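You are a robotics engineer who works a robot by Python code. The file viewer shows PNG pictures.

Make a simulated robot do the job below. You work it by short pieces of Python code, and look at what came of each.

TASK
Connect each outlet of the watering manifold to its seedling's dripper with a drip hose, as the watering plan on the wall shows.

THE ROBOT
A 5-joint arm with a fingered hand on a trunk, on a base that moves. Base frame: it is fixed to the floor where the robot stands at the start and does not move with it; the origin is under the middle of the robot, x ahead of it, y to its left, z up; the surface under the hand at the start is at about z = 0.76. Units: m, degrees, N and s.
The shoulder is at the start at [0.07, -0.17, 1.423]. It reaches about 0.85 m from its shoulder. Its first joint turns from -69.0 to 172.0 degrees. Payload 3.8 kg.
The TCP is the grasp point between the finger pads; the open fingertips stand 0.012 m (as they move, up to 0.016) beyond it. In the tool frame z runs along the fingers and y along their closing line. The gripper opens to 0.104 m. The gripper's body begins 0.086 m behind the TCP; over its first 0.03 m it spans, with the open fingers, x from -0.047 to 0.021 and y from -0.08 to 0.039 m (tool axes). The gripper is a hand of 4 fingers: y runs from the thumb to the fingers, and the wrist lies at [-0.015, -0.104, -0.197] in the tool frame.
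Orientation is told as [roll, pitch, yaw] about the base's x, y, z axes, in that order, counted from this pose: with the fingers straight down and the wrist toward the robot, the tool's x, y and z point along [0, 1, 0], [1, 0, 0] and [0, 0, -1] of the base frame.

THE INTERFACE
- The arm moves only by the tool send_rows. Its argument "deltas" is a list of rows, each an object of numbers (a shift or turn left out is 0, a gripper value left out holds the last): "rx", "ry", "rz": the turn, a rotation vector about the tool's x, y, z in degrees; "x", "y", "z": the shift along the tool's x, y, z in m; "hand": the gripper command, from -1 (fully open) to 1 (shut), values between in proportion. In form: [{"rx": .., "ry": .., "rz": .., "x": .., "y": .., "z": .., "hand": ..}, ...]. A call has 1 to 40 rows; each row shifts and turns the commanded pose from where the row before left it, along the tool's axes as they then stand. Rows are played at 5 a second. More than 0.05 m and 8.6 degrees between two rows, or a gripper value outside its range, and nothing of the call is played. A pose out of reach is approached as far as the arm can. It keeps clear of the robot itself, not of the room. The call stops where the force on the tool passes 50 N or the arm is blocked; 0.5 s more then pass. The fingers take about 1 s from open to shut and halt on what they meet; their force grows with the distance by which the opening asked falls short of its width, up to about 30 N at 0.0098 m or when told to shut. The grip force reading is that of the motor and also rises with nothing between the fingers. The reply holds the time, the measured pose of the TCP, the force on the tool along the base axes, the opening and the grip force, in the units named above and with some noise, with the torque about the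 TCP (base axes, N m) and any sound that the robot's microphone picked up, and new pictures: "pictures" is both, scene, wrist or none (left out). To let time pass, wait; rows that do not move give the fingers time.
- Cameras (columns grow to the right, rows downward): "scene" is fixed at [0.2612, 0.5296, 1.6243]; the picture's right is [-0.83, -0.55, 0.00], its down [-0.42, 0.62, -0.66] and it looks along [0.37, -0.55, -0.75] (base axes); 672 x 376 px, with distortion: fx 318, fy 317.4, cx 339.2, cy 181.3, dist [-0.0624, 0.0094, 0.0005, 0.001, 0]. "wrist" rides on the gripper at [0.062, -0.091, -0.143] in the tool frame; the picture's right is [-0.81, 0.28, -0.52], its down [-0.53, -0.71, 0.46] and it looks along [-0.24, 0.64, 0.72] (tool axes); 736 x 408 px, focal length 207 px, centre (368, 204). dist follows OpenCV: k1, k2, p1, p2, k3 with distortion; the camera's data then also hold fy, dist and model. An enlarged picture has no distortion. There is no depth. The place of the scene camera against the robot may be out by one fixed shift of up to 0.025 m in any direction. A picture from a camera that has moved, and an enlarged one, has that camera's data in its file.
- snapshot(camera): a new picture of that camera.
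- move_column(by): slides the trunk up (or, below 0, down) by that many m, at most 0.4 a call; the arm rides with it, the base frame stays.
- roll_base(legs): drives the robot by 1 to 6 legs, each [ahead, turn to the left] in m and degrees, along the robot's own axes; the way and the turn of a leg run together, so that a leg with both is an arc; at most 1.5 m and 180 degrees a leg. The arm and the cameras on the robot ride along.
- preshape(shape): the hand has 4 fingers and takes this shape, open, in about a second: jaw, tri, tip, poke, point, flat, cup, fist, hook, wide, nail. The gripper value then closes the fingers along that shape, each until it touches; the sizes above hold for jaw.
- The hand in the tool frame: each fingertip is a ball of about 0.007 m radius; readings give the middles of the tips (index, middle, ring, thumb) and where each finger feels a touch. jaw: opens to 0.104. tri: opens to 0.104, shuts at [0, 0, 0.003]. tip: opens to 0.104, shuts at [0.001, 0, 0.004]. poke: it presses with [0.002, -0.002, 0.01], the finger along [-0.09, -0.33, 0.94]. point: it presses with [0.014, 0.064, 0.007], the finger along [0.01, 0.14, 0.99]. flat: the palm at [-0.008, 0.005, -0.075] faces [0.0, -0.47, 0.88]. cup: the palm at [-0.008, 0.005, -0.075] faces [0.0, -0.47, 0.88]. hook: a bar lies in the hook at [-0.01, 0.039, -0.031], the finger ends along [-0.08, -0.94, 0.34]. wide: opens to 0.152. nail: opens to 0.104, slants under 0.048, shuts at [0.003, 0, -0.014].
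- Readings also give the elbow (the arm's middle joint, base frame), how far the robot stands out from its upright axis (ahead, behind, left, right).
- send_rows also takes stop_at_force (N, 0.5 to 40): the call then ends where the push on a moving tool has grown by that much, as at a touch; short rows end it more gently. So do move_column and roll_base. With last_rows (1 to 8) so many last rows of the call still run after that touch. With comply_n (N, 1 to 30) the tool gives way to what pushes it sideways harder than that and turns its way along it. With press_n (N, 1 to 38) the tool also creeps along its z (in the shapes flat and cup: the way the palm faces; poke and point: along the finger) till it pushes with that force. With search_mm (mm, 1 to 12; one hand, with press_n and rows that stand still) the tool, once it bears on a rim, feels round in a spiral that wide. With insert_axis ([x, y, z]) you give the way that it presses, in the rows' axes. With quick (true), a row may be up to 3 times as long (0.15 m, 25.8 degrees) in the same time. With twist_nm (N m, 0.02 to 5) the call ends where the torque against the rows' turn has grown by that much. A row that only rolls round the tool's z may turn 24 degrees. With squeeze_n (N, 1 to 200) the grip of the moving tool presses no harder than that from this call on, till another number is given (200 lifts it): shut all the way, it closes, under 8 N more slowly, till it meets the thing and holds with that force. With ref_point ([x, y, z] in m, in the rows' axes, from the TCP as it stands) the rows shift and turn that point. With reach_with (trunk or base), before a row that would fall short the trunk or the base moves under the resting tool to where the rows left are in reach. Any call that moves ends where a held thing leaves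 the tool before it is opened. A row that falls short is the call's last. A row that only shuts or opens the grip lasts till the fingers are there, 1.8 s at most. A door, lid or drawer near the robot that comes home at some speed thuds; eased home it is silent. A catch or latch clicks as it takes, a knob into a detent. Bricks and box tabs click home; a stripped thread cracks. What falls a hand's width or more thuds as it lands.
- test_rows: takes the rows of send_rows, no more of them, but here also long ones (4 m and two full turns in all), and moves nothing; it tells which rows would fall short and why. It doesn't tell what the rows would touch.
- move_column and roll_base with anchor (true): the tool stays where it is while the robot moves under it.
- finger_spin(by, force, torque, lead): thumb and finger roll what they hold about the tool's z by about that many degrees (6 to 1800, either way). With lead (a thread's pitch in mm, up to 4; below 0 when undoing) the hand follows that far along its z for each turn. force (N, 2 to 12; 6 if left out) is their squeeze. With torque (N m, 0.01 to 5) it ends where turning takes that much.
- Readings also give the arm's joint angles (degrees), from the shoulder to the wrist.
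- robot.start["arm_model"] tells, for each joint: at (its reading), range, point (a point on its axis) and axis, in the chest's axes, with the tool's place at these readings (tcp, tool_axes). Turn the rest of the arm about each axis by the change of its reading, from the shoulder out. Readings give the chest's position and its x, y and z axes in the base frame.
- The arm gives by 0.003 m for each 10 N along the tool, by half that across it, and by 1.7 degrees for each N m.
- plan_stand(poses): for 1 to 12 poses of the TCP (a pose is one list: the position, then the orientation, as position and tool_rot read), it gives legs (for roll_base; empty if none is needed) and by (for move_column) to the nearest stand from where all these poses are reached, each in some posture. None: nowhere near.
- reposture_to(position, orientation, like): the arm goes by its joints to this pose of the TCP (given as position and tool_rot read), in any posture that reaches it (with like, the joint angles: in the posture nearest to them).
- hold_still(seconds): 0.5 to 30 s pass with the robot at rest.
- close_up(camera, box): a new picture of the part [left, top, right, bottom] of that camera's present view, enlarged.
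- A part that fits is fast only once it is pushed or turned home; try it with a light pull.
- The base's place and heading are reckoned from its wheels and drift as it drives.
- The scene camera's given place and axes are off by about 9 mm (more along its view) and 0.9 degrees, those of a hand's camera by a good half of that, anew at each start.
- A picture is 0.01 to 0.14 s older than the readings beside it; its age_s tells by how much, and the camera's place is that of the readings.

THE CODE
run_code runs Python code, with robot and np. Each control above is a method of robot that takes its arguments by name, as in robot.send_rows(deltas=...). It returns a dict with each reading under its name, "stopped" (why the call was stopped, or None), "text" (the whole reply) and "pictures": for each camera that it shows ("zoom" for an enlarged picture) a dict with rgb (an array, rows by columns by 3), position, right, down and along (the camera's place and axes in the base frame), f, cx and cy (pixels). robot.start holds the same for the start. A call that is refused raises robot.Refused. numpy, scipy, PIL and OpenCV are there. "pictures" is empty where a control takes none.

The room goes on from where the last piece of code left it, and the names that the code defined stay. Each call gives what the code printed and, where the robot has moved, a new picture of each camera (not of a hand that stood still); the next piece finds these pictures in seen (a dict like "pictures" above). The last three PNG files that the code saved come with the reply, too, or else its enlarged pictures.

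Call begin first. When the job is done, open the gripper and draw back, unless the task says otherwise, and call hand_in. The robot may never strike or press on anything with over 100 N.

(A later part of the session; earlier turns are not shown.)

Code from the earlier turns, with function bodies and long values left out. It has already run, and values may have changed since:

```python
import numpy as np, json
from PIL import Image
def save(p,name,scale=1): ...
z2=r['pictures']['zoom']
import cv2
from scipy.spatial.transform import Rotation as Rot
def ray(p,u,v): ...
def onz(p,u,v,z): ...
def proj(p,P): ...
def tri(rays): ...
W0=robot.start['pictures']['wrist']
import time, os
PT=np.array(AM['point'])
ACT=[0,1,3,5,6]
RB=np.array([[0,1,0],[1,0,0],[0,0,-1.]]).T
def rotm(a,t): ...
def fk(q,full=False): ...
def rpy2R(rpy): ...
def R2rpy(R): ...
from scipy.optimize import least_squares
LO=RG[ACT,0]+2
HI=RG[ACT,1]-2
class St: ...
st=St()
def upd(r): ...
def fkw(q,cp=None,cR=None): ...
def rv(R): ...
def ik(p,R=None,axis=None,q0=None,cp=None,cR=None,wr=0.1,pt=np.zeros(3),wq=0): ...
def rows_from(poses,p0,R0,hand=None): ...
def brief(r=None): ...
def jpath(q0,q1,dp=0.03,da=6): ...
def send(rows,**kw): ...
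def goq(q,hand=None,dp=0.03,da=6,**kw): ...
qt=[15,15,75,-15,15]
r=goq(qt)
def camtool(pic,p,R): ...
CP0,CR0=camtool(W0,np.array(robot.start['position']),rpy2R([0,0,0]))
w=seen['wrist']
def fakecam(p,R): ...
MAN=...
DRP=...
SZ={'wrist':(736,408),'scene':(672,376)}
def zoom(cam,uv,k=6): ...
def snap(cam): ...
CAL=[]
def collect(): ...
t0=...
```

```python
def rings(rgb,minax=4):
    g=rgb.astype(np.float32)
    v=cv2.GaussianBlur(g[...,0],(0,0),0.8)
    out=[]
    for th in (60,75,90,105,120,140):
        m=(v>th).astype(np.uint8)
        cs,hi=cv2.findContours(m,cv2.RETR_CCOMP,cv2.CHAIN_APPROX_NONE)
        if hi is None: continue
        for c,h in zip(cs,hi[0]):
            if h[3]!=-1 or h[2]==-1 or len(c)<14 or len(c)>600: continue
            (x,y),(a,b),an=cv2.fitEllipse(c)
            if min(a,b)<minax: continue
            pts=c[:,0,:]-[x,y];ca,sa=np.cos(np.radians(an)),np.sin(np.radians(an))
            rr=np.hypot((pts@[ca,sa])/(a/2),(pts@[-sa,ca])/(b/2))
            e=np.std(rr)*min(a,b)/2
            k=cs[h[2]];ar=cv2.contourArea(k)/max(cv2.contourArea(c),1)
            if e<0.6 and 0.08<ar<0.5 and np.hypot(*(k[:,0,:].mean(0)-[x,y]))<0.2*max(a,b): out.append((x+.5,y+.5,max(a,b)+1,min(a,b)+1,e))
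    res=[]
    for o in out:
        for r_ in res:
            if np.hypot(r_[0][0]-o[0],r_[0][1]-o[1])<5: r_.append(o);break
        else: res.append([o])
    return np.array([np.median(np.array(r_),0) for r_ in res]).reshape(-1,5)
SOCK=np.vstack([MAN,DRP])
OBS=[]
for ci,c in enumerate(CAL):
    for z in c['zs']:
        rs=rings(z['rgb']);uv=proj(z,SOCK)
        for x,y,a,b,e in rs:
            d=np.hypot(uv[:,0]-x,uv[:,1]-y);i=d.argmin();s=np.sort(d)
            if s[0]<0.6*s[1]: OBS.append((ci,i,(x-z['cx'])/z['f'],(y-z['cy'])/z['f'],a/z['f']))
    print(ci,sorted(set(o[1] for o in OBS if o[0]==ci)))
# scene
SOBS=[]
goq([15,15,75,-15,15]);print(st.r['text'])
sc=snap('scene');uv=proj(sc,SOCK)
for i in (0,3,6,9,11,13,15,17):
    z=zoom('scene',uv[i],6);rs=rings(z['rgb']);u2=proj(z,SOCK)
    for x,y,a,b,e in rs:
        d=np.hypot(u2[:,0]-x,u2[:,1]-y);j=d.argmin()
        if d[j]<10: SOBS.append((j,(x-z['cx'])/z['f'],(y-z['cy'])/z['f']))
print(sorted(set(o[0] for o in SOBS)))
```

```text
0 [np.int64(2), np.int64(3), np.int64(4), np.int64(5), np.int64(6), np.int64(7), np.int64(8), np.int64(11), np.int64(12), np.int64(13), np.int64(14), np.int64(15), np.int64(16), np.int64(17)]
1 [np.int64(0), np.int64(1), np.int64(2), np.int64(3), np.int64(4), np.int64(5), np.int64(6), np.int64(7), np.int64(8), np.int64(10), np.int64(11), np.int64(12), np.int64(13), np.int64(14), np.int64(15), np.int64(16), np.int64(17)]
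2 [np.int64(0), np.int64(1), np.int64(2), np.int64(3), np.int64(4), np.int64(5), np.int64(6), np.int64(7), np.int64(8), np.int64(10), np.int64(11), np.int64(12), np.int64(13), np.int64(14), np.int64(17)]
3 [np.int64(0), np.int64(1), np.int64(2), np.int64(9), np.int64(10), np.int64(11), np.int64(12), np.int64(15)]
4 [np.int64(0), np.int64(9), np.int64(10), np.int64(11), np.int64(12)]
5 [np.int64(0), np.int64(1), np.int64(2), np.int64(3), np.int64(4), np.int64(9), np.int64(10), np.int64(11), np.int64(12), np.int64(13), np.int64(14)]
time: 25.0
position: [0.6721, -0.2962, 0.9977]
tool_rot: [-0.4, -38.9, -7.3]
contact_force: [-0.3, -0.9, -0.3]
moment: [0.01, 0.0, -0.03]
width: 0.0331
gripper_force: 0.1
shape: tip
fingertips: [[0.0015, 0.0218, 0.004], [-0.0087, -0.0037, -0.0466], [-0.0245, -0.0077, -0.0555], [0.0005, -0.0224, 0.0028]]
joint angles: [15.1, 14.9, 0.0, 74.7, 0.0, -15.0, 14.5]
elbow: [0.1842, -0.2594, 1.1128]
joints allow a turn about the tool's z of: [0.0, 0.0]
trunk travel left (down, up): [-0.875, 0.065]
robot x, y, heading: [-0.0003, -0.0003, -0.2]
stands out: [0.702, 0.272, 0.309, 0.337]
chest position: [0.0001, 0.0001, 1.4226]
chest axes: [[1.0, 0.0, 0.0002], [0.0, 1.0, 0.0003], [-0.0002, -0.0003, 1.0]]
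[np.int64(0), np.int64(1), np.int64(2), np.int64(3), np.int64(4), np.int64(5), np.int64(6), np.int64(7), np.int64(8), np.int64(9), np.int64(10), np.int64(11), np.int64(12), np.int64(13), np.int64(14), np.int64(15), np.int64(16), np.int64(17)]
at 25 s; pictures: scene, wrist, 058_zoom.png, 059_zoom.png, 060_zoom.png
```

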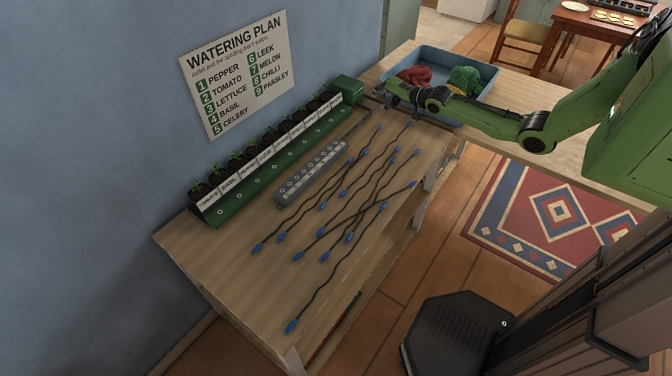

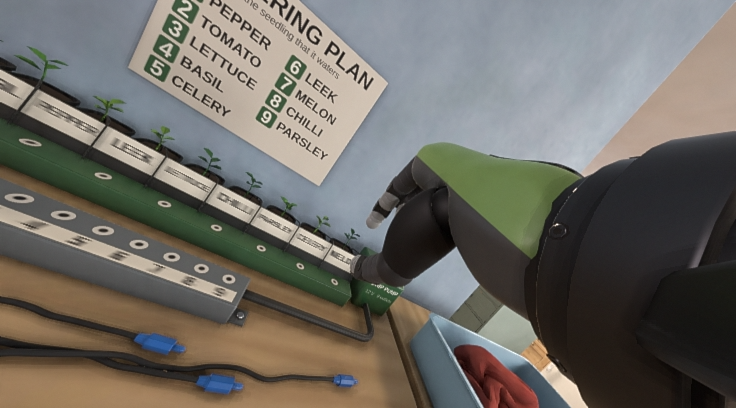

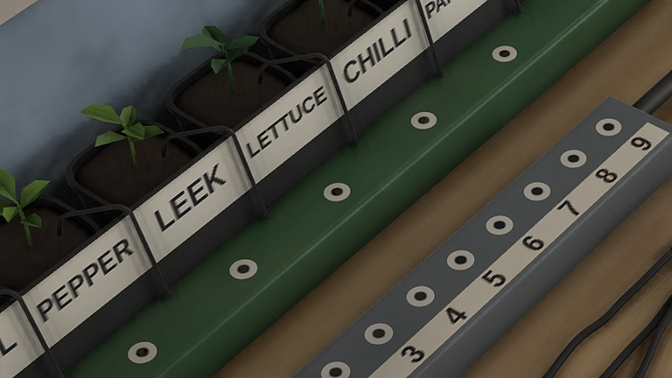

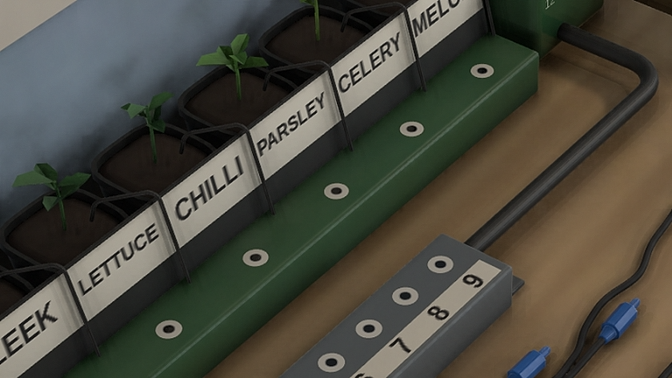

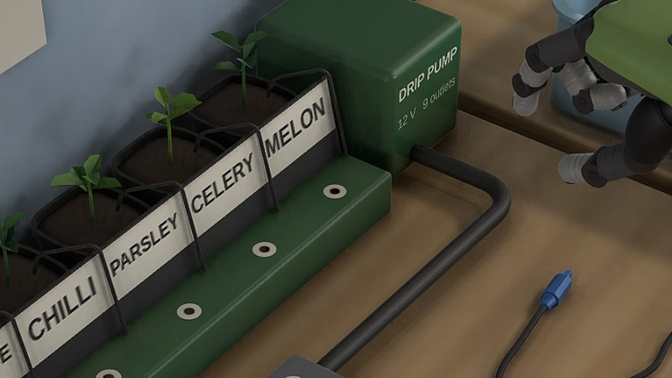

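```python
def tiny(): Image.new('RGB',(8,8)).save('t.png')
def camRt(pic):
    A=np.array([pic['right'],pic['down'],pic['along']]).T
    U,_,V=np.linalg.svd(A);return np.array(pic['position'],float),U@V
def rowpts(a):
    k=np.arange(9)-4
    return np.stack([a[0]+k*a[4]*np.sin(a[3]),a[1]-k*a[4]*np.cos(a[3]),np.full(9,a[2])],1)
def ba(src,sp=0.0005,sr=0.001):
    poses=[]
    for c in CAL:
        if src=='cam': poses.append(camRt(c['w']))
        elif src=='tcp': poses.append((c['p']+c['R']@CP0,c['R']@CR0))
        else:
            p,R=fkw(c['q'],c['cp'],c['cR']);poses.append((p+R@CP0,R@CR0))
    sp_,sR_=camRt(sc);n=len(CAL)
    def f(x):
        S=np.vstack([rowpts(x[:5]),rowpts(x[5:10])]);e=[]
        dR=Rot.from_rotvec(x[13:16]).as_matrix();pp=[]
        for k,(p,R) in enumerate(poses):
            d=x[22+6*k:28+6*k];pp.append((p+R@x[10:13]+d[:3],Rot.from_rotvec(d[3:]).as_matrix()@R@dR));e+=list(d[:3]/sp)+list(d[3:]/sr)
        for ci,i,u,v,a in OBS:
            p,R=pp[ci];c=R.T@(S[i]-p);e+=[(c[0]/c[2]-u)/0.0007,(c[1]/c[2]-v)/0.0007]
        R=sR_@Rot.from_rotvec(x[19:22]).as_matrix();p=sp_+x[16:19]
        for i,u,v in SOBS:
            c=R.T@(S[i]-p);e+=[(c[0]/c[2]-u)/0.0002,(c[1]/c[2]-v)/0.0002]
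        e+=list(x[10:13]/0.005)+list(x[16:19]/0.02)
        return np.array(e)
    x0=np.zeros(22+6*n);x0[:10]=[0.79,-0.08,0.8,-0.04,0.037,0.89,-0.08,0.8,-0.04,0.085]
    s=least_squares(f,x0,loss='soft_l1',x_scale=1e-3)
    x=s.x;print(src,'cost',s.cost,'man',x[:5],'drp',x[5:10],'\n w',x[10:13],np.degrees(x[13:16]),'s',x[16:19],np.degrees(x[19:22]));print(x[22:].reshape(-1,6)*[1e3,1e3,1e3,57.3,57.3,57.3])
    print('res',np.sqrt(np.mean(s.fun[6*n:6*n+2*len(OBS)]**2)),np.sqrt(np.mean(s.fun[6*n+2*len(OBS):-6]**2)))
    return x
XS={k:ba(k) for k in ('cam','tcp','fk')}
tiny()
```

```text
cam cost 1657.5649624288778 man [ 0.8092 -0.0694  0.7963 -0.041   0.0379] drp [ 0.9117 -0.0735  0.7965 -0.0413  0.0848] 
 w [-0.0002  0.0032 -0.002 ] [ 0.1294  0.0983 -0.0485] s [-0.0005  0.0152  0.0048] [ 0.0535 -0.5826 -0.2006]
[[ 0.0734 -0.0426 -0.2252 -0.0058 -0.0253 -0.0264]
 [ 1.1605 -0.3493 -0.3243 -0.0239  0.0199  0.0754]
 [ 0.0476  0.4882  0.1957  0.0094 -0.0004 -0.017 ]
 [-0.6047  0.0213  0.0591 -0.0254  0.0267  0.0137]
 [-0.1052 -0.3305  0.2649 -0.0047 -0.0169 -0.008 ]
 [-0.0921  0.2538 -0.0005  0.0353  0.0089 -0.0445]]
res 41.93470422577968 0.3414434978345412
tcp cost 1655.108286147901 man [ 0.8098 -0.0683  0.7969 -0.0436  0.0379] drp [ 0.9122 -0.0727  0.797  -0.0438  0.0848] 
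 w [ 0.0012  0.0009 -0.0024] [ 0.1336  0.0346 -0.0605] s [0.0028 0.0173 0.005 ] [ 0.0388 -0.4498 -0.1124]
[[-0.2932  0.1329  0.1348  0.0305 -0.0138 -0.0198]
 [ 0.2209 -0.0504 -0.5396 -0.0101  0.0305  0.024 ]
 [-0.014  -0.0407  0.033  -0.1039  0.0035  0.0475]
 [ 0.4274 -0.2283  0.2172  0.0153 -0.044  -0.0247]
 [-0.1521  0.1613  0.1555  0.0446 -0.0067 -0.0057]
 [-0.1195  0.0082 -0.1539 -0.0063  0.0235 -0.0021]]
res 41.87339919344336 0.34146553628557674
fk cost 1653.4580099339018 man [ 0.8095 -0.0682  0.7982 -0.0413  0.0379] drp [ 0.9119 -0.0723  0.7984 -0.0416  0.0847] 
 w [ 0.0011  0.0013 -0.0015] [ 0.2257 -0.0281 -0.0726] s [0.0004 0.0161 0.0051] [ 0.0801 -0.5741 -0.1702]
[[ 0.0064 -0.0055 -0.4801 -0.0162  0.0264 -0.0306]
 [ 0.4781  0.0556  0.0547  0.039  -0.0395  0.0425]
 [-0.0996  0.0947  0.1002 -0.0219  0.0107 -0.0004]
 [-0.1783  0.0774  0.0891  0.001   0.01    0.0049]
 [ 0.1074  0.1053  0.2068  0.0094 -0.0245  0.0145]
 [-0.2074 -0.4396 -0.0897 -0.0105  0.0182 -0.0321]]
res 41.91869763845841 0.34172632501090855
at 25 s; pictures: t.png
```

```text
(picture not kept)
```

```python
x=XS['fk'];SOCK=np.vstack([rowpts(x[:5]),rowpts(x[5:10])])
keep=[]
for o in OBS:
    p,R=camRt(CAL[o[0]]['w']);c=R.T@(SOCK[o[1]]-p);e=np.hypot(c[0]/c[2]-o[2],c[1]/c[2]-o[3])
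    if e<0.04: keep.append(o)
    else: print('out',o,e)
OBS=keep
XS={k:ba(k) for k in ('cam','tcp','fk')}
print('ring dia',np.median([o[4]*(camRt(CAL[o[0]]['w'])[1].T@(SOCK[o[1]]-camRt(CAL[o[0]]['w'])[0]))[2] for o in OBS if abs(o[2])<0.4 and abs(o[3])<0.4]))
z=zoom('wrist',(160,345),6);save(z,'a.png',1.4)
z=zoom('wrist',(170,257),6);save(z,'b.png',1.4)
```

```text
out (0, np.int64(17), np.float64(0.05282865471165077), np.float64(0.4419229999100638), np.float64(0.01781396523437107)) 0.22030944288957588
out (1, np.int64(17), np.float64(0.15266893005616847), np.float64(0.48337207314357183), np.float64(0.011766592379948006)) 0.21191528594871964
out (1, np.int64(17), np.float64(0.188558491556171), np.float64(0.4610904073692171), np.float64(0.020541811473205634)) 0.22215189734367385
out (1, np.int64(17), np.float64(0.16386643353052271), np.float64(0.42679666601185023), np.float64(0.021648638911592077)) 0.1817716686815559
cam cost 14.007633943203412 man [ 0.8097 -0.0696  0.7957 -0.0395  0.038 ] drp [ 0.9125 -0.0737  0.7958 -0.0396  0.0849] 
 w [-0.0001  0.0032 -0.0018] [ 0.1249  0.0903 -0.1142] s [-0.0023  0.0145  0.0049] [ 0.0641 -0.6784 -0.2543]
[[ 0.0713 -0.1117 -0.1986  0.0004 -0.0237 -0.0243]
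 [ 0.8267 -0.12   -0.121  -0.0604  0.0159  0.0393]
 [ 0.0512  0.2674  0.1228  0.019   0.0032 -0.0143]
 [-0.5731 -0.0091 -0.0868 -0.016   0.0334  0.0236]
 [-0.17   -0.2854  0.2586 -0.0017 -0.0127 -0.0057]
 [-0.0103  0.273   0.0359  0.0255 -0.002  -0.0494]]
res 0.15425125939169196 0.3388162994215963
tcp cost 13.693008217217052 man [ 0.8102 -0.0685  0.7962 -0.0417  0.0379] drp [ 0.9129 -0.0728  0.7962 -0.0417  0.0849] 
 w [ 0.0012  0.0009 -0.0021] [ 0.121   0.0173 -0.1444] s [0.0009 0.0165 0.0052] [ 0.04   -0.5528 -0.1885]
[[-0.2566  0.067   0.2265  0.0431 -0.0157 -0.0108]
 [-0.0025  0.1823 -0.2367 -0.0371  0.0323  0.001 ]
 [ 0.0851 -0.246  -0.0518 -0.0759  0.0043  0.0643]
 [ 0.4992 -0.2426  0.0625  0.0313 -0.0389 -0.0123]
 [-0.2285  0.1928  0.138   0.0513 -0.0013 -0.0039]
 [ 0.0009  0.0135 -0.1447 -0.0161  0.0107 -0.0069]]
res 0.1474958755978902 0.3388607170190344
fk cost 10.699616412807888 man [ 0.8099 -0.0683  0.7975 -0.0397  0.0379] drp [ 0.9126 -0.0724  0.7976 -0.0398  0.0848] 
 w [ 0.0012  0.0014 -0.0012] [ 0.222  -0.0371 -0.1421] s [-0.0014  0.0153  0.0052] [ 0.0886 -0.6726 -0.23  ]
[[ 0.032  -0.0651 -0.4034 -0.0074  0.0279 -0.0252]
 [ 0.2089  0.2746  0.2732  0.0092 -0.0443  0.0147]
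 [-0.0482 -0.0499  0.0163 -0.0108  0.0131  0.0051]
 [-0.1292  0.0627 -0.0687  0.0118  0.0138  0.0163]
 [ 0.0443  0.1366  0.2082  0.0131 -0.02    0.0176]
 [-0.0966 -0.4347 -0.07   -0.0198  0.0068 -0.0354]]
res 0.09354271198226946 0.3390289858284145
ring dia 0.017503243235215286
at 25 s; pictures: a.png, b.png
```

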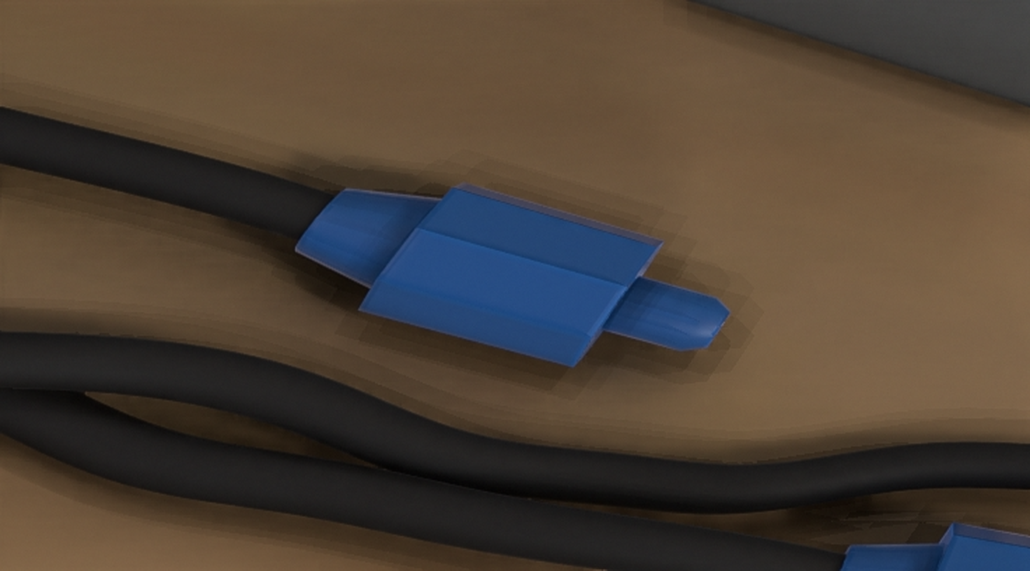

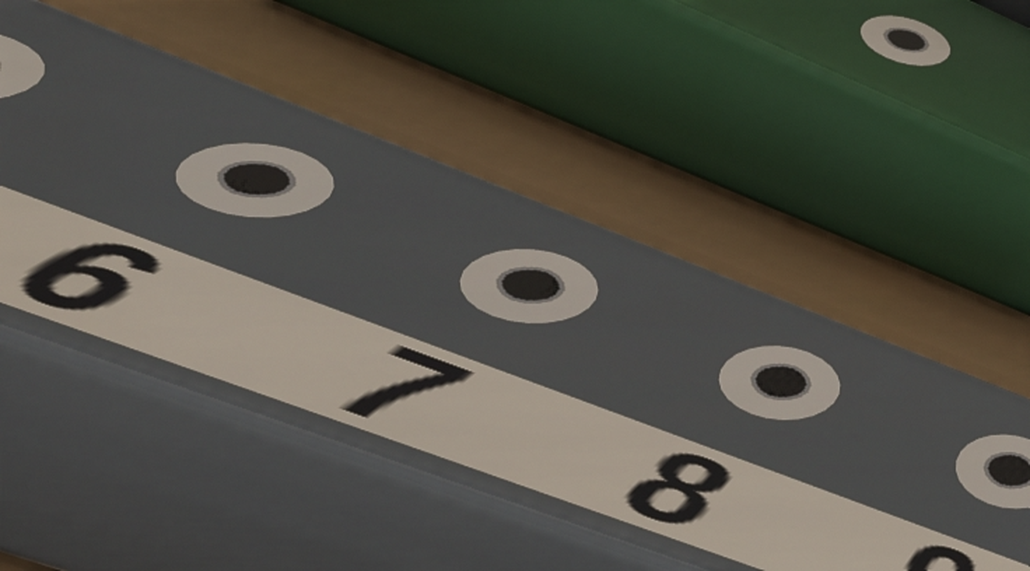

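```python
XC=XS['tcp'];SOCK=np.vstack([rowpts(XC[:5]),rowpts(XC[5:10])])
CP=CP0+CR0@XC[10:13];CR=CR0@Rot.from_rotvec(XC[13:16]).as_matrix()
U,_,V=np.linalg.svd(CR);CR=U@V
p_,R_=camRt(sc);SCP=p_+XC[16:19];SCR=R_@Rot.from_rotvec(XC[19:22]).as_matrix()
def setcam(pic,p,R):
    c=dict(pic);c['position']=np.array(p);c['right'],c['down'],c['along']=R[:,0],R[:,1],R[:,2];return c
def wcam(pic,p=None,R=None):
    p=st.p if p is None else p;R=st.R if R is None else R
    return setcam(pic,p+R@CP,R@CR)
def scam(pic): return setcam(pic,SCP,SCR)
def blueness(rgb):
    g=cv2.GaussianBlur(rgb.astype(np.float32),(0,0),0.7)
    return (g[...,2]-g[...,0])/(g[...,2]+g[...,0]+20)
def bluemask(rgb,th=0.24): return (blueness(rgb)>th).astype(np.uint8)
DIM=dict(L=0.028,D=0.016,pl=0.013,pr=0.003,cl=0.012,c0=0.0062,c1=0.004)
def frame_from(ax,roll=0,ref=np.array([0,0,1.])):
    ax=ax/np.linalg.norm(ax);u=ref-ax*(ref@ax);u/=np.linalg.norm(u);v=np.cross(ax,u)
    return np.array([np.cos(roll)*u+np.sin(roll)*v,-np.sin(roll)*u+np.cos(roll)*v,ax]).T
A8=np.arange(8)*np.pi/4+np.pi/8;A16=np.arange(16)*np.pi/8
def circ(A,r,z): return np.stack([r*np.cos(A),r*np.sin(A),np.full(len(A),z)],1)
def parts(d):
    h=d['L']/2;r=d['D']/2/np.cos(np.pi/8)
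    return [np.vstack([circ(A8,r,-h),circ(A8,r,h)]),
            np.vstack([circ(A16,d['pr'],h),circ(A16,d['pr'],h+d['pl']-0.002),circ(A16,d['pr']*0.55,h+d['pl'])]),
            np.vstack([circ(A16,d['c0'],-h),circ(A16,d['c1'],-h-d['cl'])])]
def hulls(cam,c,R,P):
    out=[]
    for v in P:
        uv=proj(cam,c+v@R.T);idx=cv2.convexHull(uv.astype(np.float32),returnPoints=False)[:,0];out.append(uv[idx])
    return out
def sdist(pts,H):
    ds=[]
    for h in H:
        e=np.roll(h,-1,0)-h;l=np.linalg.norm(e,axis=1)+1e-9
        ar=np.sum(h[:,0]*e[:,1]-h[:,1]*e[:,0]);n=np.stack([e[:,1],-e[:,0]],1)/l[:,None]*np.sign(ar)
        ds.append((pts@n.T-np.sum(h*n,1)).max(1))
    return np.min(ds,0)
def contour_near(cam,P,th=0.24,maxn=200):
    m=bluemask(cam['rgb'],th);n,lab,stt,cen=cv2.connectedComponentsWithStats(m)
    uv=proj(cam,P);best=None
    for i in range(1,n):
        if stt[i,4]<30: continue
        d=np.hypot(*(cen[i]-uv))
        if best is None or d<best[0]: best=(d,i)
    if best is None: return None
    cs,_=cv2.findContours((lab==best[1]).astype(np.uint8),cv2.RETR_EXTERNAL,cv2.CHAIN_APPROX_NONE)
    c=max(cs,key=len)[:,0,:]+0.5
    H,W=m.shape;c=c[(c[:,0]>2)&(c[:,0]<W-2)&(c[:,1]>2)&(c[:,1]<H-2)]
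    return c[::max(1,len(c)//maxn)]
def overlay(cam,H,crop=True,sc_=1):
    im=cam['rgb'].copy()
    for h in H: cv2.polylines(im,[np.round((h-0.5)*8).astype(np.int32)],True,(255,255,0),1,cv2.LINE_AA,3)
    return im
zw=wcam(zoom('wrist',(160,345),6));P0=onz(zw,370,200,0.768);zs=scam(zoom('scene',proj(scam(sc),P0),6))
cams=[zw,zs];cons=[contour_near(c,P0) for c in cams];keys=list(DIM)
def f(x):
    d=dict(zip(keys,x[6:]));R=frame_from(np.array([np.cos(x[3]),np.sin(x[3]),x[4]]),x[5]);P=parts(d)
    return np.concatenate([sdist(k,hulls(c,x[:3],R,P))+0.5 for c,k in zip(cams,cons)])
s=least_squares(f,np.r_[P0,-np.pi/2,0,0,[DIM[k] for k in keys]],x_scale=np.r_[[1e-3]*3,[.03]*3,[1e-3]*7],loss='soft_l1',diff_step=None)
print(s.x,np.std(s.fun));x=s.x;d=dict(zip(keys,x[6:]));R=frame_from(np.array([np.cos(x[3]),np.sin(x[3]),x[4]]),x[5])
save(np.vstack([overlay(c,hulls(c,x[:3],R,parts(d)))[:,:672] for c in cams]),'a.png')
```

```text
[ 0.7195 -0.1948  0.7668 -1.5828 -0.0691 -0.0783  0.024   0.0127  0.0121  0.0028  0.0099  0.0046  0.0031] 0.9543245129906014
at 25 s; pictures: a.png
```

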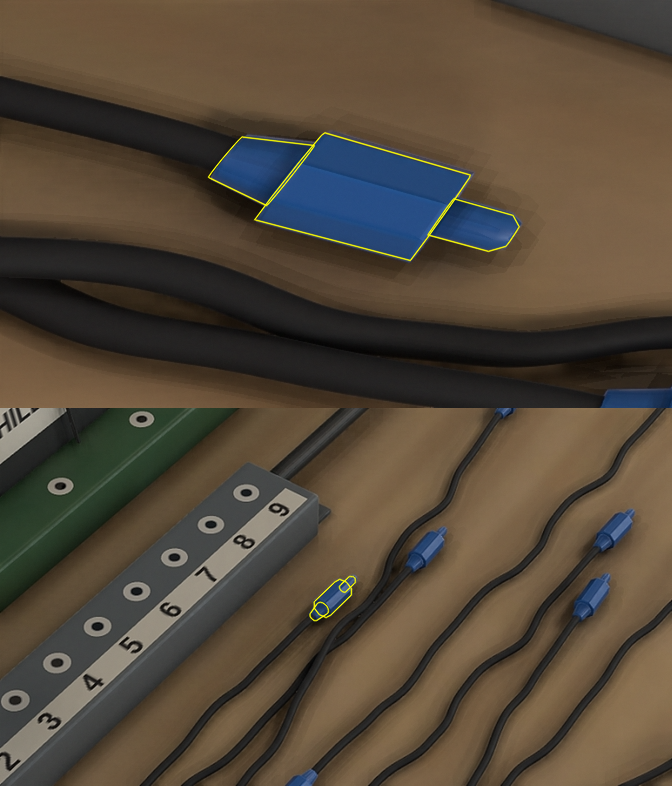

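```python
DIM=dict(L=0.024,D=0.0129,pl=0.012,pr=0.00285,cl=0.010,c0=0.0047,c1=0.0032)
S=scam(snap('scene'))
im=S['rgb'].copy()
for z,col in ((0.0,(255,0,0)),(0.15,(255,255,0))):
    for r_ in (0.27,):
        a=np.linspace(0,2*np.pi,60);uv=proj(S,np.stack([r_*np.cos(a),r_*np.sin(a),np.full(60,z)],1))
        cv2.polylines(im,[uv.astype(np.int32)],False,col,1)
for x_ in (0.40,0.45):
    uv=proj(S,np.stack([np.full(20,x_),np.linspace(-.6,.45,20),np.full(20,.76)],1));cv2.polylines(im,[uv.astype(np.int32)],False,(0,255,255),1)
save(im,'a.png',2)
print([onz(S,*s,0.76) for s in [(152,236),(284,357),(463,137),(454,134),(365,95),(470,140),(590,192)]])
Wc=setcam(W0,np.array(robot.start['position'])+RB@CP,RB@CR)
for z in (0.05,0.1,0.15,0.2,0.25): print(z,[onz(S,*s,z)[:2] for s in [(401,345),(426,299),(467,291),(520,320)]],[onz(Wc,*s,z)[:2] for s in [(103,328),(115,345),(110,400),(35,303)]])
save(W0['rgb'][250:,:400],'b.png',2)
```

```text
[array([1.0686, 0.4479, 0.76  ]), array([0.4833, 0.4727, 0.76  ]), array([ 0.4049, -0.5826,  0.76  ]), array([ 0.4435, -0.5797,  0.76  ]), array([ 0.9059, -0.6181,  0.76  ]), array([ 0.3739, -0.5807,  0.76  ]), array([-0.0923, -0.5545,  0.76  ])]
0.05 [array([0.2503, 0.0712]), array([ 0.2451, -0.1925]), array([ 0.0855, -0.347 ]), array([-0.186 , -0.3475])] [array([ 0.249 , -0.0687]), array([ 0.2207, -0.1312]), array([ 0.1074, -0.2264]), array([0.2521, 0.1192])]
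0.1 [array([0.2506, 0.0863]), array([ 0.2456, -0.1691]), array([ 0.0911, -0.3188]), array([-0.1718, -0.3192])] [array([ 0.253 , -0.0829]), array([ 0.226 , -0.1426]), array([ 0.1178, -0.2336]), array([0.256 , 0.0967])]
0.15 [array([0.251 , 0.1013]), array([ 0.2462, -0.1457]), array([ 0.0967, -0.2905]), array([-0.1576, -0.2909])] [array([ 0.257 , -0.0971]), array([ 0.2313, -0.154 ]), array([ 0.1281, -0.2407]), array([0.2598, 0.0741])]
0.2 [array([0.2514, 0.1163]), array([ 0.2467, -0.1223]), array([ 0.1023, -0.2622]), array([-0.1434, -0.2626])] [array([ 0.2611, -0.1113]), array([ 0.2366, -0.1654]), array([ 0.1385, -0.2479]), array([0.2637, 0.0516])]
0.25 [array([0.2518, 0.1314]), array([ 0.2472, -0.099 ]), array([ 0.1079, -0.2339]), array([-0.1292, -0.2343])] [array([ 0.2651, -0.1254]), array([ 0.2419, -0.1768]), array([ 0.1488, -0.255 ]), array([0.2676, 0.029 ])]
at 25 s; pictures: a.png, b.png
```

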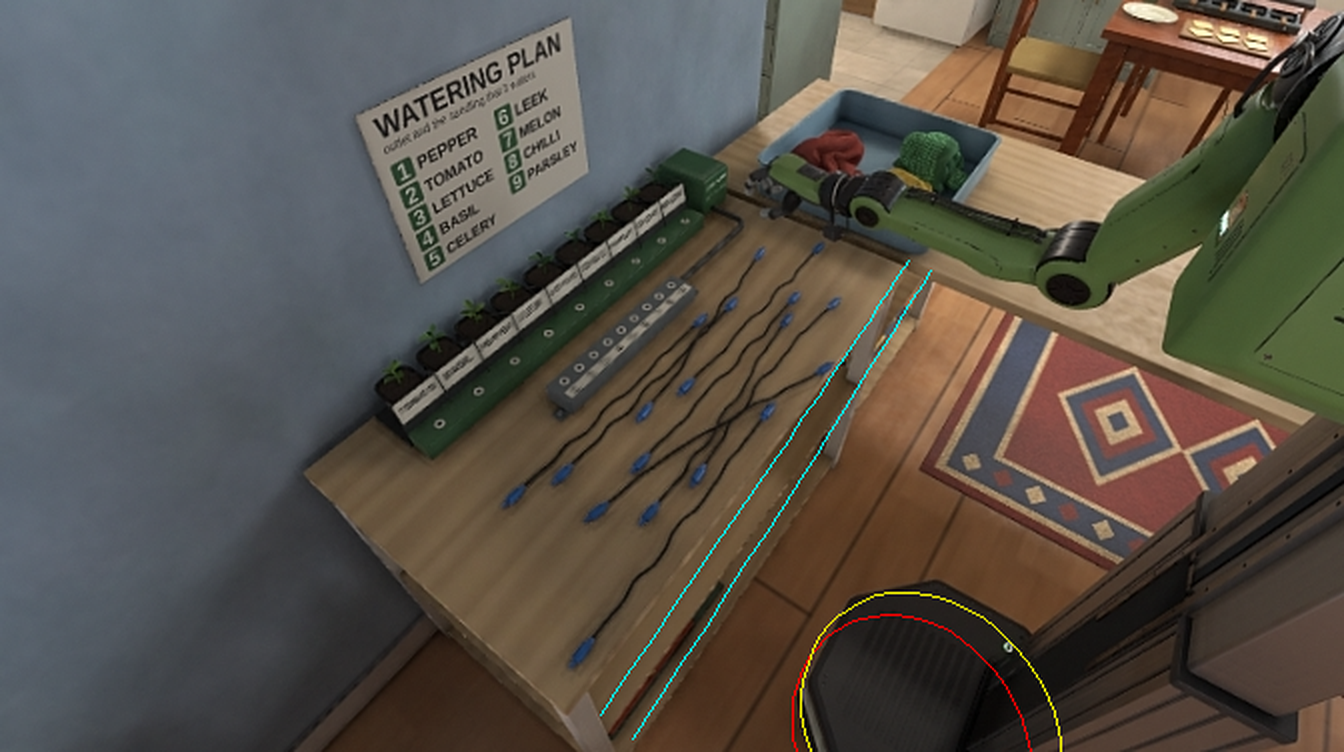

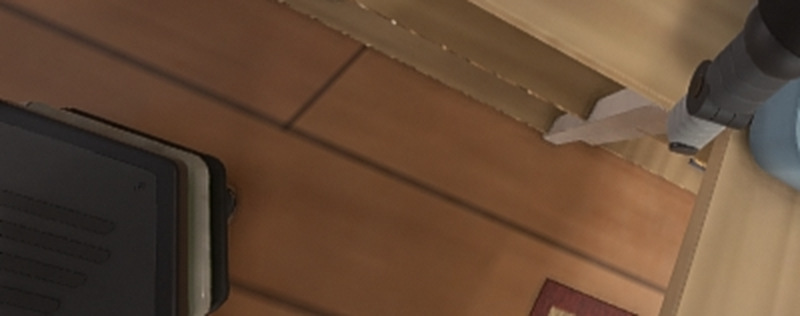

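```python
S_=PT[1].copy()
p0_,R0_,ps0,ax0=fk(np.zeros(5),True)
print(ps0-S_,ax0,p0_-S_,R0_)
E0=ps0[2]-S_;F0=ps0[3]-ps0[2]
WT=R0_.T@(ps0[3]-p0_);HT=R0_.T@ax0[4];ET=R0_.T@ax0[3];print(WT,HT,ET)
l1=np.hypot(E0[0],E0[2]);a1=np.arctan2(E0[0],-E0[2]);l2=np.hypot(F0[0],F0[2]);a2=np.arctan2(F0[0],-F0[2])
def aik(p,R,br=1):
    """p (...,3), R (...,3,3) in chest frame -> q, constraint residual (deg), ok"""
    W=p+R@WT-S_;d2=np.sum(W*W,-1)
    c=(d2-l1*l1-l2*l2)/(2*l1*l2);ok=np.abs(c)<1
    q4=np.arccos(np.clip(c,-1,1))+a1-a2
    al=l1*np.cos(a1)+l2*np.cos(a2+q4);be=l1*np.sin(a1)+l2*np.sin(a2+q4)
    s2=-W[...,1]/al;ok&=np.abs(s2)<1
    q2=np.arcsin(np.clip(s2,-1,1))
    if br<0: q2=np.pi-q2
    q1=np.arctan2(W[...,0],-W[...,2])-np.arctan2(be,al*np.cos(q2))
    f=np.stack([np.cos(q1),0*q1,np.sin(q1)],-1);dn=np.stack([np.sin(q1),0*q1,-np.cos(q1)],-1)
    u=np.cos(q2)[...,None]*dn-np.sin(q2)[...,None]*np.array([0,1.,0]);e=np.cross(u,f)
    h=R@HT;g=np.degrees(np.arcsin(np.clip(np.sum(h*e,-1),-1,1)))
    sg=np.sign(-ax0[4][2]);hh=h*sg
    q6=np.arctan2(np.sum(hh*f,-1),np.sum(hh*u,-1))-q4
    et=R@ET;q7=np.arctan2(np.sum(np.cross(e,et)*h,-1),np.sum(e*et,-1))
    q=np.degrees(np.stack([q1,q2,q4,q6,q7],-1));q=(q+180)%360-180
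    ok&=np.all((q>LO)&(q<HI),-1)
    return q,g,ok
for q in ([15,15,75,-15,15],[40,-10,40,-50,-70],[-20,60,70,30,100]):
    print(aik(*fk(np.array(q,float))))
DN=np.array([0,0,-1.]);GT=np.array([0.001,0,0.0034])
def hv(deg): 
    a=np.radians(deg);return np.stack([np.cos(a),np.sin(a),0*a],-1)
def graspR(head,a,s):
    p=hv(np.asarray(head,float));a=np.radians(np.asarray(a,float))[...,None]
    z=np.sin(a)*p+np.cos(a)*DN;x=s*(np.cos(a)*p-np.sin(a)*DN);return np.stack([x,np.cross(z,x),z],-1)
def insR(head,a,s):
    w=hv(np.asarray(head,float));a=np.radians(np.asarray(a,float))[...,None]
    z=np.sin(a)*DN+np.cos(a)*w;x=s*(np.cos(a)*DN-np.sin(a)*w);return np.stack([x,np.cross(z,x),z],-1)
hs=np.arange(-180,180,0.5)
for name,fn,zz in (('grasp',graspR,0.768),('ins',insR,0.815)):
  for s in (1,-1):
    print(name,s)
    for cz in (1.1,1.25,1.4):
      for X in (0.35,0.5,0.62,0.75):
        row=[]
        for Y in (-0.7,-0.55,-0.4,-0.25,-0.1,0.05):
            R=fn(hs,45+0*hs,s);q,g,ok=aik(np.array([X,Y,zz-cz]),R)
            i=np.where((g[:-1]*g[1:]<=0)&ok[:-1]&(np.abs(q[:-1,3])<95))[0]
            row.append('%5s'%(int(hs[i[0]]) if len(i) else '.'))
        print(' cz',cz,'x',X,*row)
tiny()
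```

```text
[[ 0.      0.0692  0.    ]
 [ 0.      0.      0.    ]
 [ 0.0297 -0.0001 -0.3395]
 [-0.0001 -0.0002 -0.6229]
 [-0.     -0.0002 -0.6779]] [[ 0.     -1.      0.0003]
 [-1.     -0.     -0.0001]
 [ 0.0001 -1.      0.0002]
 [ 0.0001 -1.      0.0002]
 [ 0.0001 -0.0003 -1.    ]] [-0.0353  0.0148 -0.8433] [[-0.0001  0.7987 -0.6018]
 [ 1.     -0.0001 -0.0003]
 [-0.0003 -0.6018 -0.7987]]
[-0.015  -0.1045 -0.1972] [-0.      0.6018  0.7986] [-1.      0.0001  0.    ]
(array([ 15.0028,  15.0103,  74.9989, -14.9969,  14.9927]), np.float64(-0.0038931388274252893), np.True_)
(array([ 40.002 ,  -9.9916,  39.9931, -49.9942, -70.0174]), np.float64(0.008179419381065771), np.True_)
(array([-20.015 ,  60.0253,  70.0058,  30.0001, 100.0109]), np.float64(0.019646842921817793), np.True_)
grasp 1
 cz 1.1 x 0.35    43    82     .     .     .     .
 cz 1.1 x 0.5   -27   -12    13    32    50     .
 cz 1.1 x 0.62    -8     0    15    33    50    67
 cz 1.1 x 0.75     .     .    21    35    49    64
 cz 1.25 x 0.35    12    45    57    49    46     .
 cz 1.25 x 0.5    -7    11    27    38    49     .
 cz 1.25 x 0.62     .     9    23    36    49    62
 cz 1.25 x 0.75     .     .     .    36    49     .
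 cz 1.4 x 0.35     .    22    37    43    47     .
 cz 1.4 x 0.5     .     .    28    39    48    58
 cz 1.4 x 0.62     .     .     .     .     .     .
 cz 1.4 x 0.75     .     .     .     .     .     .
grasp -1
 cz 1.1 x 0.35  -148     .     .     .     .     .
 cz 1.1 x 0.5  -112   -99   -76   -55   -35     .
 cz 1.1 x 0.62     .   -88   -72   -54   -36     .
 cz 1.1 x 0.75     .     .   -67   -53   -38   -23
 cz 1.25 x 0.35   -76   -35   -32   -47     .     .
 cz 1.25 x 0.5   -97   -81   -65   -52   -39     .
 cz 1.25 x 0.62     .   -80   -66   -52   -38     .
 cz 1.25 x 0.75     .     .     .   -52   -39     .
 cz 1.4 x 0.35     .   -65   -54   -48   -44     .
 cz 1.4 x 0.5     .     .   -61   -51   -41     .
 cz 1.4 x 0.62     .     .     .   -51   -40     .
 cz 1.4 x 0.75     .     .     .     .     .     .
ins 1
 cz 1.1 x 0.35   -21     .     .     .     .     .
 cz 1.1 x 0.5  -116  -104   -80   -56   -33     .
 cz 1.1 x 0.62   -97   -90   -74   -55   -35     .
 cz 1.1 x 0.75     .     .   -68   -53   -37   -22
 cz 1.25 x 0.35  -120   -18    -2   -46     .     .
 cz 1.25 x 0.5  -102   -86   -67   -52   -38     .
 cz 1.25 x 0.62     .   -82   -68   -53   -38     .
 cz 1.25 x 0.75     .     .   -65   -52   -39   -26
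 cz 1.4 x 0.35   -89   -61   -51   -48   -45     .
 cz 1.4 x 0.5     .   -76   -62   -51   -41     .
 cz 1.4 x 0.62     .     .   -64   -51   -40   -27
 cz 1.4 x 0.75     .     .     .     .     .     .
ins -1
 cz 1.1 x 0.35    50     .     .     .     .     .
 cz 1.1 x 0.5   -33   -20     6    30    51     .
 cz 1.1 x 0.62   -11    -3    13    31    50     .
 cz 1.1 x 0.75     .     9    20    34    50    64
 cz 1.25 x 0.35    22    57    73    54    46     .
 cz 1.25 x 0.5   -12     7    24    37    49     .
 cz 1.25 x 0.62     .     7    21    35    49    64
 cz 1.25 x 0.75     .     .    23    36    49    62
 cz 1.4 x 0.35     .    27    40    45    47     .
 cz 1.4 x 0.5     .    14    29    39    48    58
 cz 1.4 x 0.62     .     .    25    37    49    61
 cz 1.4 x 0.75     .     .     .     .     .     .
at 25 s; pictures: t.png
```

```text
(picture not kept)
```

```python
def ortho(cams,x0=0.42,x1=1.02,y0=-0.6,y1=0.48,z=0.765,res=0.0008):
    ys=np.arange(y1,y0,-res);xs=np.arange(x1,x0,-res)
    P=np.stack(list(np.meshgrid(ys,xs))[::-1]+[np.full((len(xs),len(ys)),z)],-1)
    out=np.zeros(P.shape[:2]+(3,),np.uint8);best=np.zeros(P.shape[:2])
    for c in cams:
        uv=proj(c,P).astype(np.float32)-0.5;H,W=c['rgb'].shape[:2]
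        m=np.minimum(np.minimum(uv[...,0],W-1-uv[...,0]),np.minimum(uv[...,1],H-1-uv[...,1]))
        m=np.where((m>0)&((P-c['position'])@c['along']>0),m+c['f'],0)
        im=cv2.remap(c['rgb'],uv[...,0],uv[...,1],cv2.INTER_LINEAR);k=m>best;out[k]=im[k];best[k]=m[k]
    for y in np.arange(np.ceil(y0*10),y1*10)/10:
        u=int((y1-y)/res);cv2.line(out,(u,0),(u,8),(255,255,0),1);cv2.putText(out,'%.1f'%y,(u-12,22),0,0.45,(255,255,0),1)
    for x in np.arange(np.ceil(x0*10),x1*10)/10:
        v=int((x1-x)/res);cv2.line(out,(0,v),(8,v),(255,255,0),1);cv2.putText(out,'%.1f'%x,(10,v+5),0,0.45,(255,255,0),1)
    return out
def bright(im,g=0.75): return (255*(im/255.)**g).astype(np.uint8)
S=scam(snap('scene'))
cs=[scam(zoom('scene',proj(S,np.array(P)),3.5)) for P in [(0.55,0.33,.76),(0.62,0.12,.76),(0.85,0.2,.76),(0.55,-0.15,.76),(0.8,-0.1,.76),(0.65,-0.45,.76)]]
save(bright(ortho(cs)),'a.png')
```

```text
at 25 s; pictures: a.png
```

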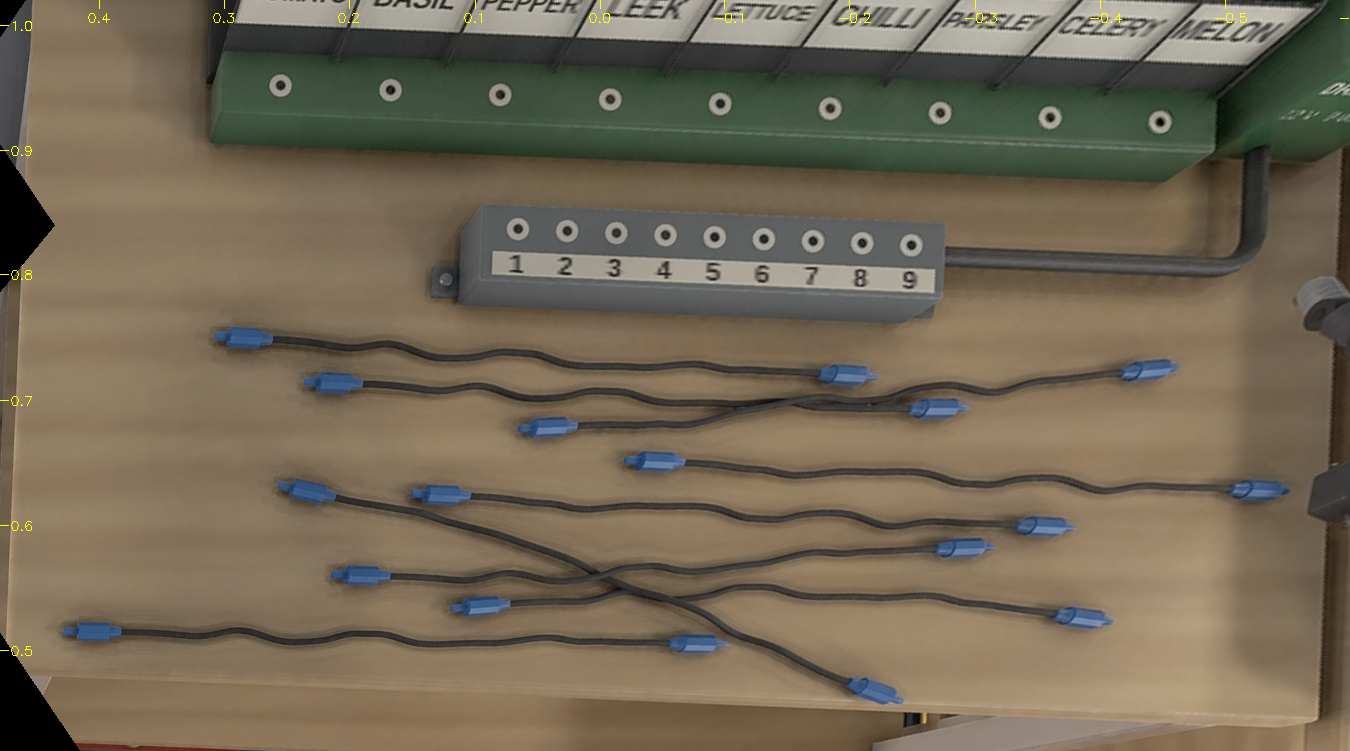

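```python
def Rz(d): return rotm(np.array([0,0,1.]),np.radians(d))
st.Twb=np.zeros(3)  # x,y,yaw(deg): world = Rz(yaw)*reported + (x,y)
def upd(r):
    Z=Rz(st.Twb[2]);t=np.r_[st.Twb[:2],0]
    st.r=r;st.p=Z@np.array(r['position'])+t;st.R=Z@rpy2R(r['tool_rot']);st.q=np.array(r['joint angles'])[ACT]
    st.cp=Z@np.array(r['chest position'])+t;A=np.array(r['chest axes']).T
    U,_,V=np.linalg.svd(A);st.cR=Z@U@V
    st.base=np.array([st.cp[0],st.cp[1],np.degrees(np.arctan2(st.cR[1,0],st.cR[0,0]))])
    st.w=r['width'];st.F=Z@np.array(r.get('mean force',r['contact_force']));st.tips=np.array(r['fingertips']);st.M=Z@np.array(r['moment'])
    return r
def brief(r=None):
    r=st.r
    print('t',r['time'],'p',st.p,'q',st.q,'F',st.F.round(1),'w',r['width'],'g',r['gripper_force'],'base',st.base.round(3),'cz %.3f'%st.cp[2],'stop',r['stopped'])
TY=-0.0417;NX=np.array([np.cos(TY),np.sin(TY)]);NY=np.array([-np.sin(TY),np.cos(TY)])
def base_ok(b): return (b[:2]@NX<=0.464-0.32) and (b[:2]@NY>=-0.56+0.335)
def sols(fn,P,head,a,s,b,czs,free):
    """solutions for a task at stand b. free='head' (insertion) or 'cz' (grasp). returns list of (q,cz,head,a)"""
    Z=Rz(b[2]);out=[]
    if free=='head':
        hh=head+np.arange(-30,30.1,1.);H,C=np.meshgrid(hh,czs)
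    else:
        C,H=np.meshgrid(np.arange(czs[0],czs[-1],0.01),[head])
    R=fn(H,a+0*H,s);p=P-R@GT
    pc=(p-np.stack([b[0]+0*C,b[1]+0*C,C],-1))@Z;Rc=Z.T@R
    q,g,ok=aik(pc,Rc)
    ok&=(q[...,2]>28)&(q[...,2]<125)&(np.abs(q[...,3])<80)&(q[...,1]>-14)&(q[...,1]<80)&(q[...,0]>-55)&(np.abs(q[...,4])<150)
    for i,j in zip(*np.where((g[:,:-1]*g[:,1:]<=0)&ok[:,:-1]&ok[:,1:])):
        t=g[i,j]/(g[i,j]-g[i,j+1]+1e-12)
        out.append((q[i,j]*(1-t)+t*q[i,j+1],C[i,j]*(1-t)+t*C[i,j+1],H[i,j]*(1-t)+t*H[i,j+1],a))
    return out
PC=np.array([0.679,0.04,0.7675]);PM=SOCK[17]+[0,0,0.02]
for by in (-0.2,-0.15,-0.1):
  for th in (25,35,45,55):
    b=np.array([0.13,by,th]);g=sols(graspR,PC,92,42,1,b,[1.15,1.48],'cz');n=sols(insR,PM,-50,42,1,b,[1.2,1.3],'head')
    print(b,base_ok(b),'G',[(x[0].round().tolist(),round(x[1],2)) for x in g],'I',[(x[0].round().tolist(),round(float(x[1]),2),round(x[2])) for x in n])
tiny()
```

```text
[ 0.13 -0.2  25.  ] True G [] I [([21.0, 32.0, 77.0, -49.0, -25.0], 1.2, -54), ([21.0, 28.0, 57.0, -27.0, -30.0], 1.3, -49)]
[ 0.13 -0.2  35.  ] True G [] I [([9.0, 46.0, 81.0, -53.0, -4.0], 1.2, -59), ([8.0, 40.0, 63.0, -27.0, -13.0], 1.3, -49)]
[ 0.13 -0.2  45.  ] True G [] I [([-1.0, 57.0, 79.0, -64.0, 20.0], 1.2, -73), ([-31.0, 77.0, 84.0, -30.0, 39.0], 1.2, -44), ([-12.0, 54.0, 64.0, -15.0, 8.0], 1.3, -40)]
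[ 0.13 -0.2  55.  ] True G [] I []
[ 0.13 -0.15 25.  ] True G [] I [([20.0, 36.0, 74.0, -48.0, -20.0], 1.2, -60), ([21.0, 32.0, 53.0, -25.0, -26.0], 1.3, -54)]
[ 0.13 -0.15 35.  ] True G [] I [([8.0, 50.0, 77.0, -53.0, 2.0], 1.2, -66), ([7.0, 43.0, 59.0, -25.0, -8.0], 1.3, -53)]
[ 0.13 -0.15 45.  ] True G [] I [([-15.0, 57.0, 58.0, -6.0, 12.0], 1.3, -39)]
[ 0.13 -0.15 55.  ] True G [] I []
[ 0.13 -0.1  25.  ] True G [] I [([20.0, 40.0, 69.0, -47.0, -16.0], 1.2, -65), ([22.0, 35.0, 48.0, -23.0, -23.0], 1.3, -58)]
[ 0.13 -0.1  35.  ] True G [] I [([8.0, 52.0, 71.0, -53.0, 6.0], 1.2, -73), ([7.0, 46.0, 53.0, -23.0, -4.0], 1.3, -58)]
[ 0.13 -0.1  45.  ] True G [] I [([-16.0, 58.0, 49.0, 1.0, 14.0], 1.3, -41)]
[ 0.13 -0.1  55.  ] True G [([-28.0, 46.0, 107.0, -30.0, 108.0], np.float64(1.23))] I []
at 25 s; pictures: t.png
```

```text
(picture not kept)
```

```python
def qcost(q):
    return ((q[...,2]-70)/40)**2+((q[...,3]+25)/50)**2+((q[...,1]-20)/30)**2*(q[...,1]>20)+((q[...,1]-5)/12)**2*(q[...,1]<5)
def plan_base(p,R,b0=None,czs=(1.2,1.25,1.3,1.35),fixed=False,wmove=1.5,top=3,thr=(-70,85)):
    b0=st.base if b0 is None else b0
    pos=[b0[:2]]
    if not fixed: pos+=[u*NX+v*NY for u in (0.14,0.09,0.04,-0.02,-0.1) for v in np.arange(-0.22,0.65,0.04)]
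    pos=np.array(pos);th=np.arange(thr[0],thr[1],2.)
    Z=np.array([Rz(t) for t in th]);out=[]
    for cz in czs:
        d=p-np.c_[pos,np.full(len(pos),cz)]
        pc=np.einsum('ni,tij->ntj',d,Z);Rc=np.broadcast_to(np.einsum('tij,ik->tjk',Z,R),pc.shape[:2]+(3,3))
        q,g,ok=aik(pc,Rc)
        ok&=(q[...,2]>28)&(q[...,2]<120)&(np.abs(q[...,3])<80)&(q[...,1]>-12)&(q[...,1]<65)&(q[...,0]>-45)&(np.abs(q[...,4])<150)
        for i,j in zip(*np.where((g[:,:-1]*g[:,1:]<=0)&ok[:,:-1]&ok[:,1:])):
            t=g[i,j]/(g[i,j]-g[i,j+1]+1e-12);qq=q[i,j]*(1-t)+t*q[i,j+1];tt=th[j]+2*t
            c=qcost(qq)+(wmove+2*np.linalg.norm(pos[i]-b0[:2]))*(i>0)+abs(tt-b0[2])/60+abs(cz-st.cp[2])*2
            out.append((round(float(c),2),np.r_[pos[i],tt],cz,qq))
    out.sort(key=lambda o:o[0]);return out[:top]
def wrap(a): return (a+180)%360-180
def legs_to(b,b0=None):
    b0=st.base if b0 is None else b0
    d=b[:2]-b0[:2];L=np.linalg.norm(d)
    if L<0.012: return [[0.,float(wrap(b[2]-b0[2]))]]
    h=np.degrees(np.arctan2(d[1],d[0]));opts=[]
    for hh,l in ((h,L),(wrap(h+180),-L)):
        t1=wrap(hh-b0[2]);t2=wrap(b[2]-hh);opts.append((abs(t1)+abs(t2)+1000*(abs(hh)>100),[[0.,float(t1)],[float(l),0.],[0.,float(t2)]]))
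    return [l for l in min(opts)[1] if abs(l[0])>1e-3 or abs(l[1])>0.2]
R=graspR(92,42,1)
for o in plan_base(PC-R@GT,R,top=6): print(o)
for o in plan_base(PC-R@GT,R,b0=np.array([0.125,-0.2,40]),fixed=True): print('fix',o)
b=np.array([0.12,-0.2,52.]);print(legs_to(b))
goq([20,12,90,-20,15]);brief()
r=upd(robot.roll_base(legs=legs_to(b)));print(r['text']);print({k:v for k,v in r['pictures']['scene'].items() if k!='rgb'})
```

```text
(2.95, array([-0.0003, -0.0003, 62.377 ]), 1.3, array([-25.7429,  51.8225,  60.988 ,   9.7616, 117.8641]))
(3.12, array([ 0.1324, -0.1857, 57.6575]), 1.35, array([ -8.5674,  22.5619,  75.7483, -16.3917,  84.3657]))
(3.13, array([ 0.134 , -0.1457, 57.2205]), 1.35, array([-13.7009,  25.8455,  78.1867, -13.9767,  87.9937]))
(3.14, array([ 0.1307, -0.2256, 57.0414]), 1.35, array([ -2.3742,  18.4617,  71.8172, -18.0566,  79.3907]))
(3.15, array([ 0.1357, -0.1057, 56.204 ]), 1.35, array([-18.0857,  28.7323,  79.5512, -10.9849,  90.8357]))
(3.2, array([ 0.1374, -0.0658, 54.8206]), 1.35, array([-21.8598,  31.3705,  79.9924,  -7.5179,  93.1334]))
fix (0.5, array([ 0.125 , -0.2   , 58.5682]), 1.35, array([ -6.5622,  22.548 ,  73.6665, -16.5119,  84.4916]))
fix (0.83, array([ 0.125, -0.2  , 59.773]), 1.3, array([-11.6034,  27.7628,  87.2816, -26.059 ,  90.7771]))
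fix (1.51, array([ 0.125, -0.2  , 61.552]), 1.25, array([-16.4777,  35.1858,  98.7834, -34.3067,  99.598 ]))
[[0.0, -58.73508874675403], [0.23313553997621214, 0.0], [0.0, 110.93508874675405]]
t 26.7 p [ 0.7079 -0.2462  1.1596] q [ 19.9  12.3  90.8 -20.6  15.4] F [-0.2 -0.6  0.1] w 0.0331 g 0.1 base [0. 0. 0.] cz 1.423 stop None
time: 35.7
position: [0.7416, 0.2127, 1.1604]
tool_rot: [6.5, -53.2, 43.7]
contact_force: [-0.3, -0.3, -0.1]
moment: [0.02, -0.03, -0.02]
width: 0.0331
gripper_force: 0.1
shape: tip
fingertips: [[0.0015, 0.0218, 0.004], [-0.0087, -0.0037, -0.0466], [-0.0245, -0.0077, -0.0555], [0.0005, -0.0224, 0.0028]]
joint angles: [19.8, 12.4, 0.0, 90.7, 0.0, -20.5, 15.5]
elbow: [0.4383, -0.1826, 1.119]
trunk travel left (down, up): [-0.875, 0.065]
robot x, y, heading: [0.1176, -0.2058, 52.8]
stands out: [0.734, 0.272, 0.309, 0.309]
chest position: [0.12, -0.2042, 1.4225]
chest axes: [[0.6026, 0.798, 0.0], [-0.798, 0.6026, 0.0003], [0.0003, -0.0002, 1.0]]
{'position': array([0.2612, 0.5296, 1.6243]), 'right': array([-0.8328, -0.5536,  0.    ]), 'down': array([-0.4152,  0.6245, -0.6615]), 'along': array([ 0.3662, -0.5509, -0.7499]), 'f': 318.0, 'cx': 339.2, 'cy': 181.3, 'fy': 317.4, 'dist': array([-0.0624,  0.0094,  0.0005,  0.001 ,  0.    ]), 'model': 'radial', 'age_s': 0.028}
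at 36 s; pictures: scene, wrist
```

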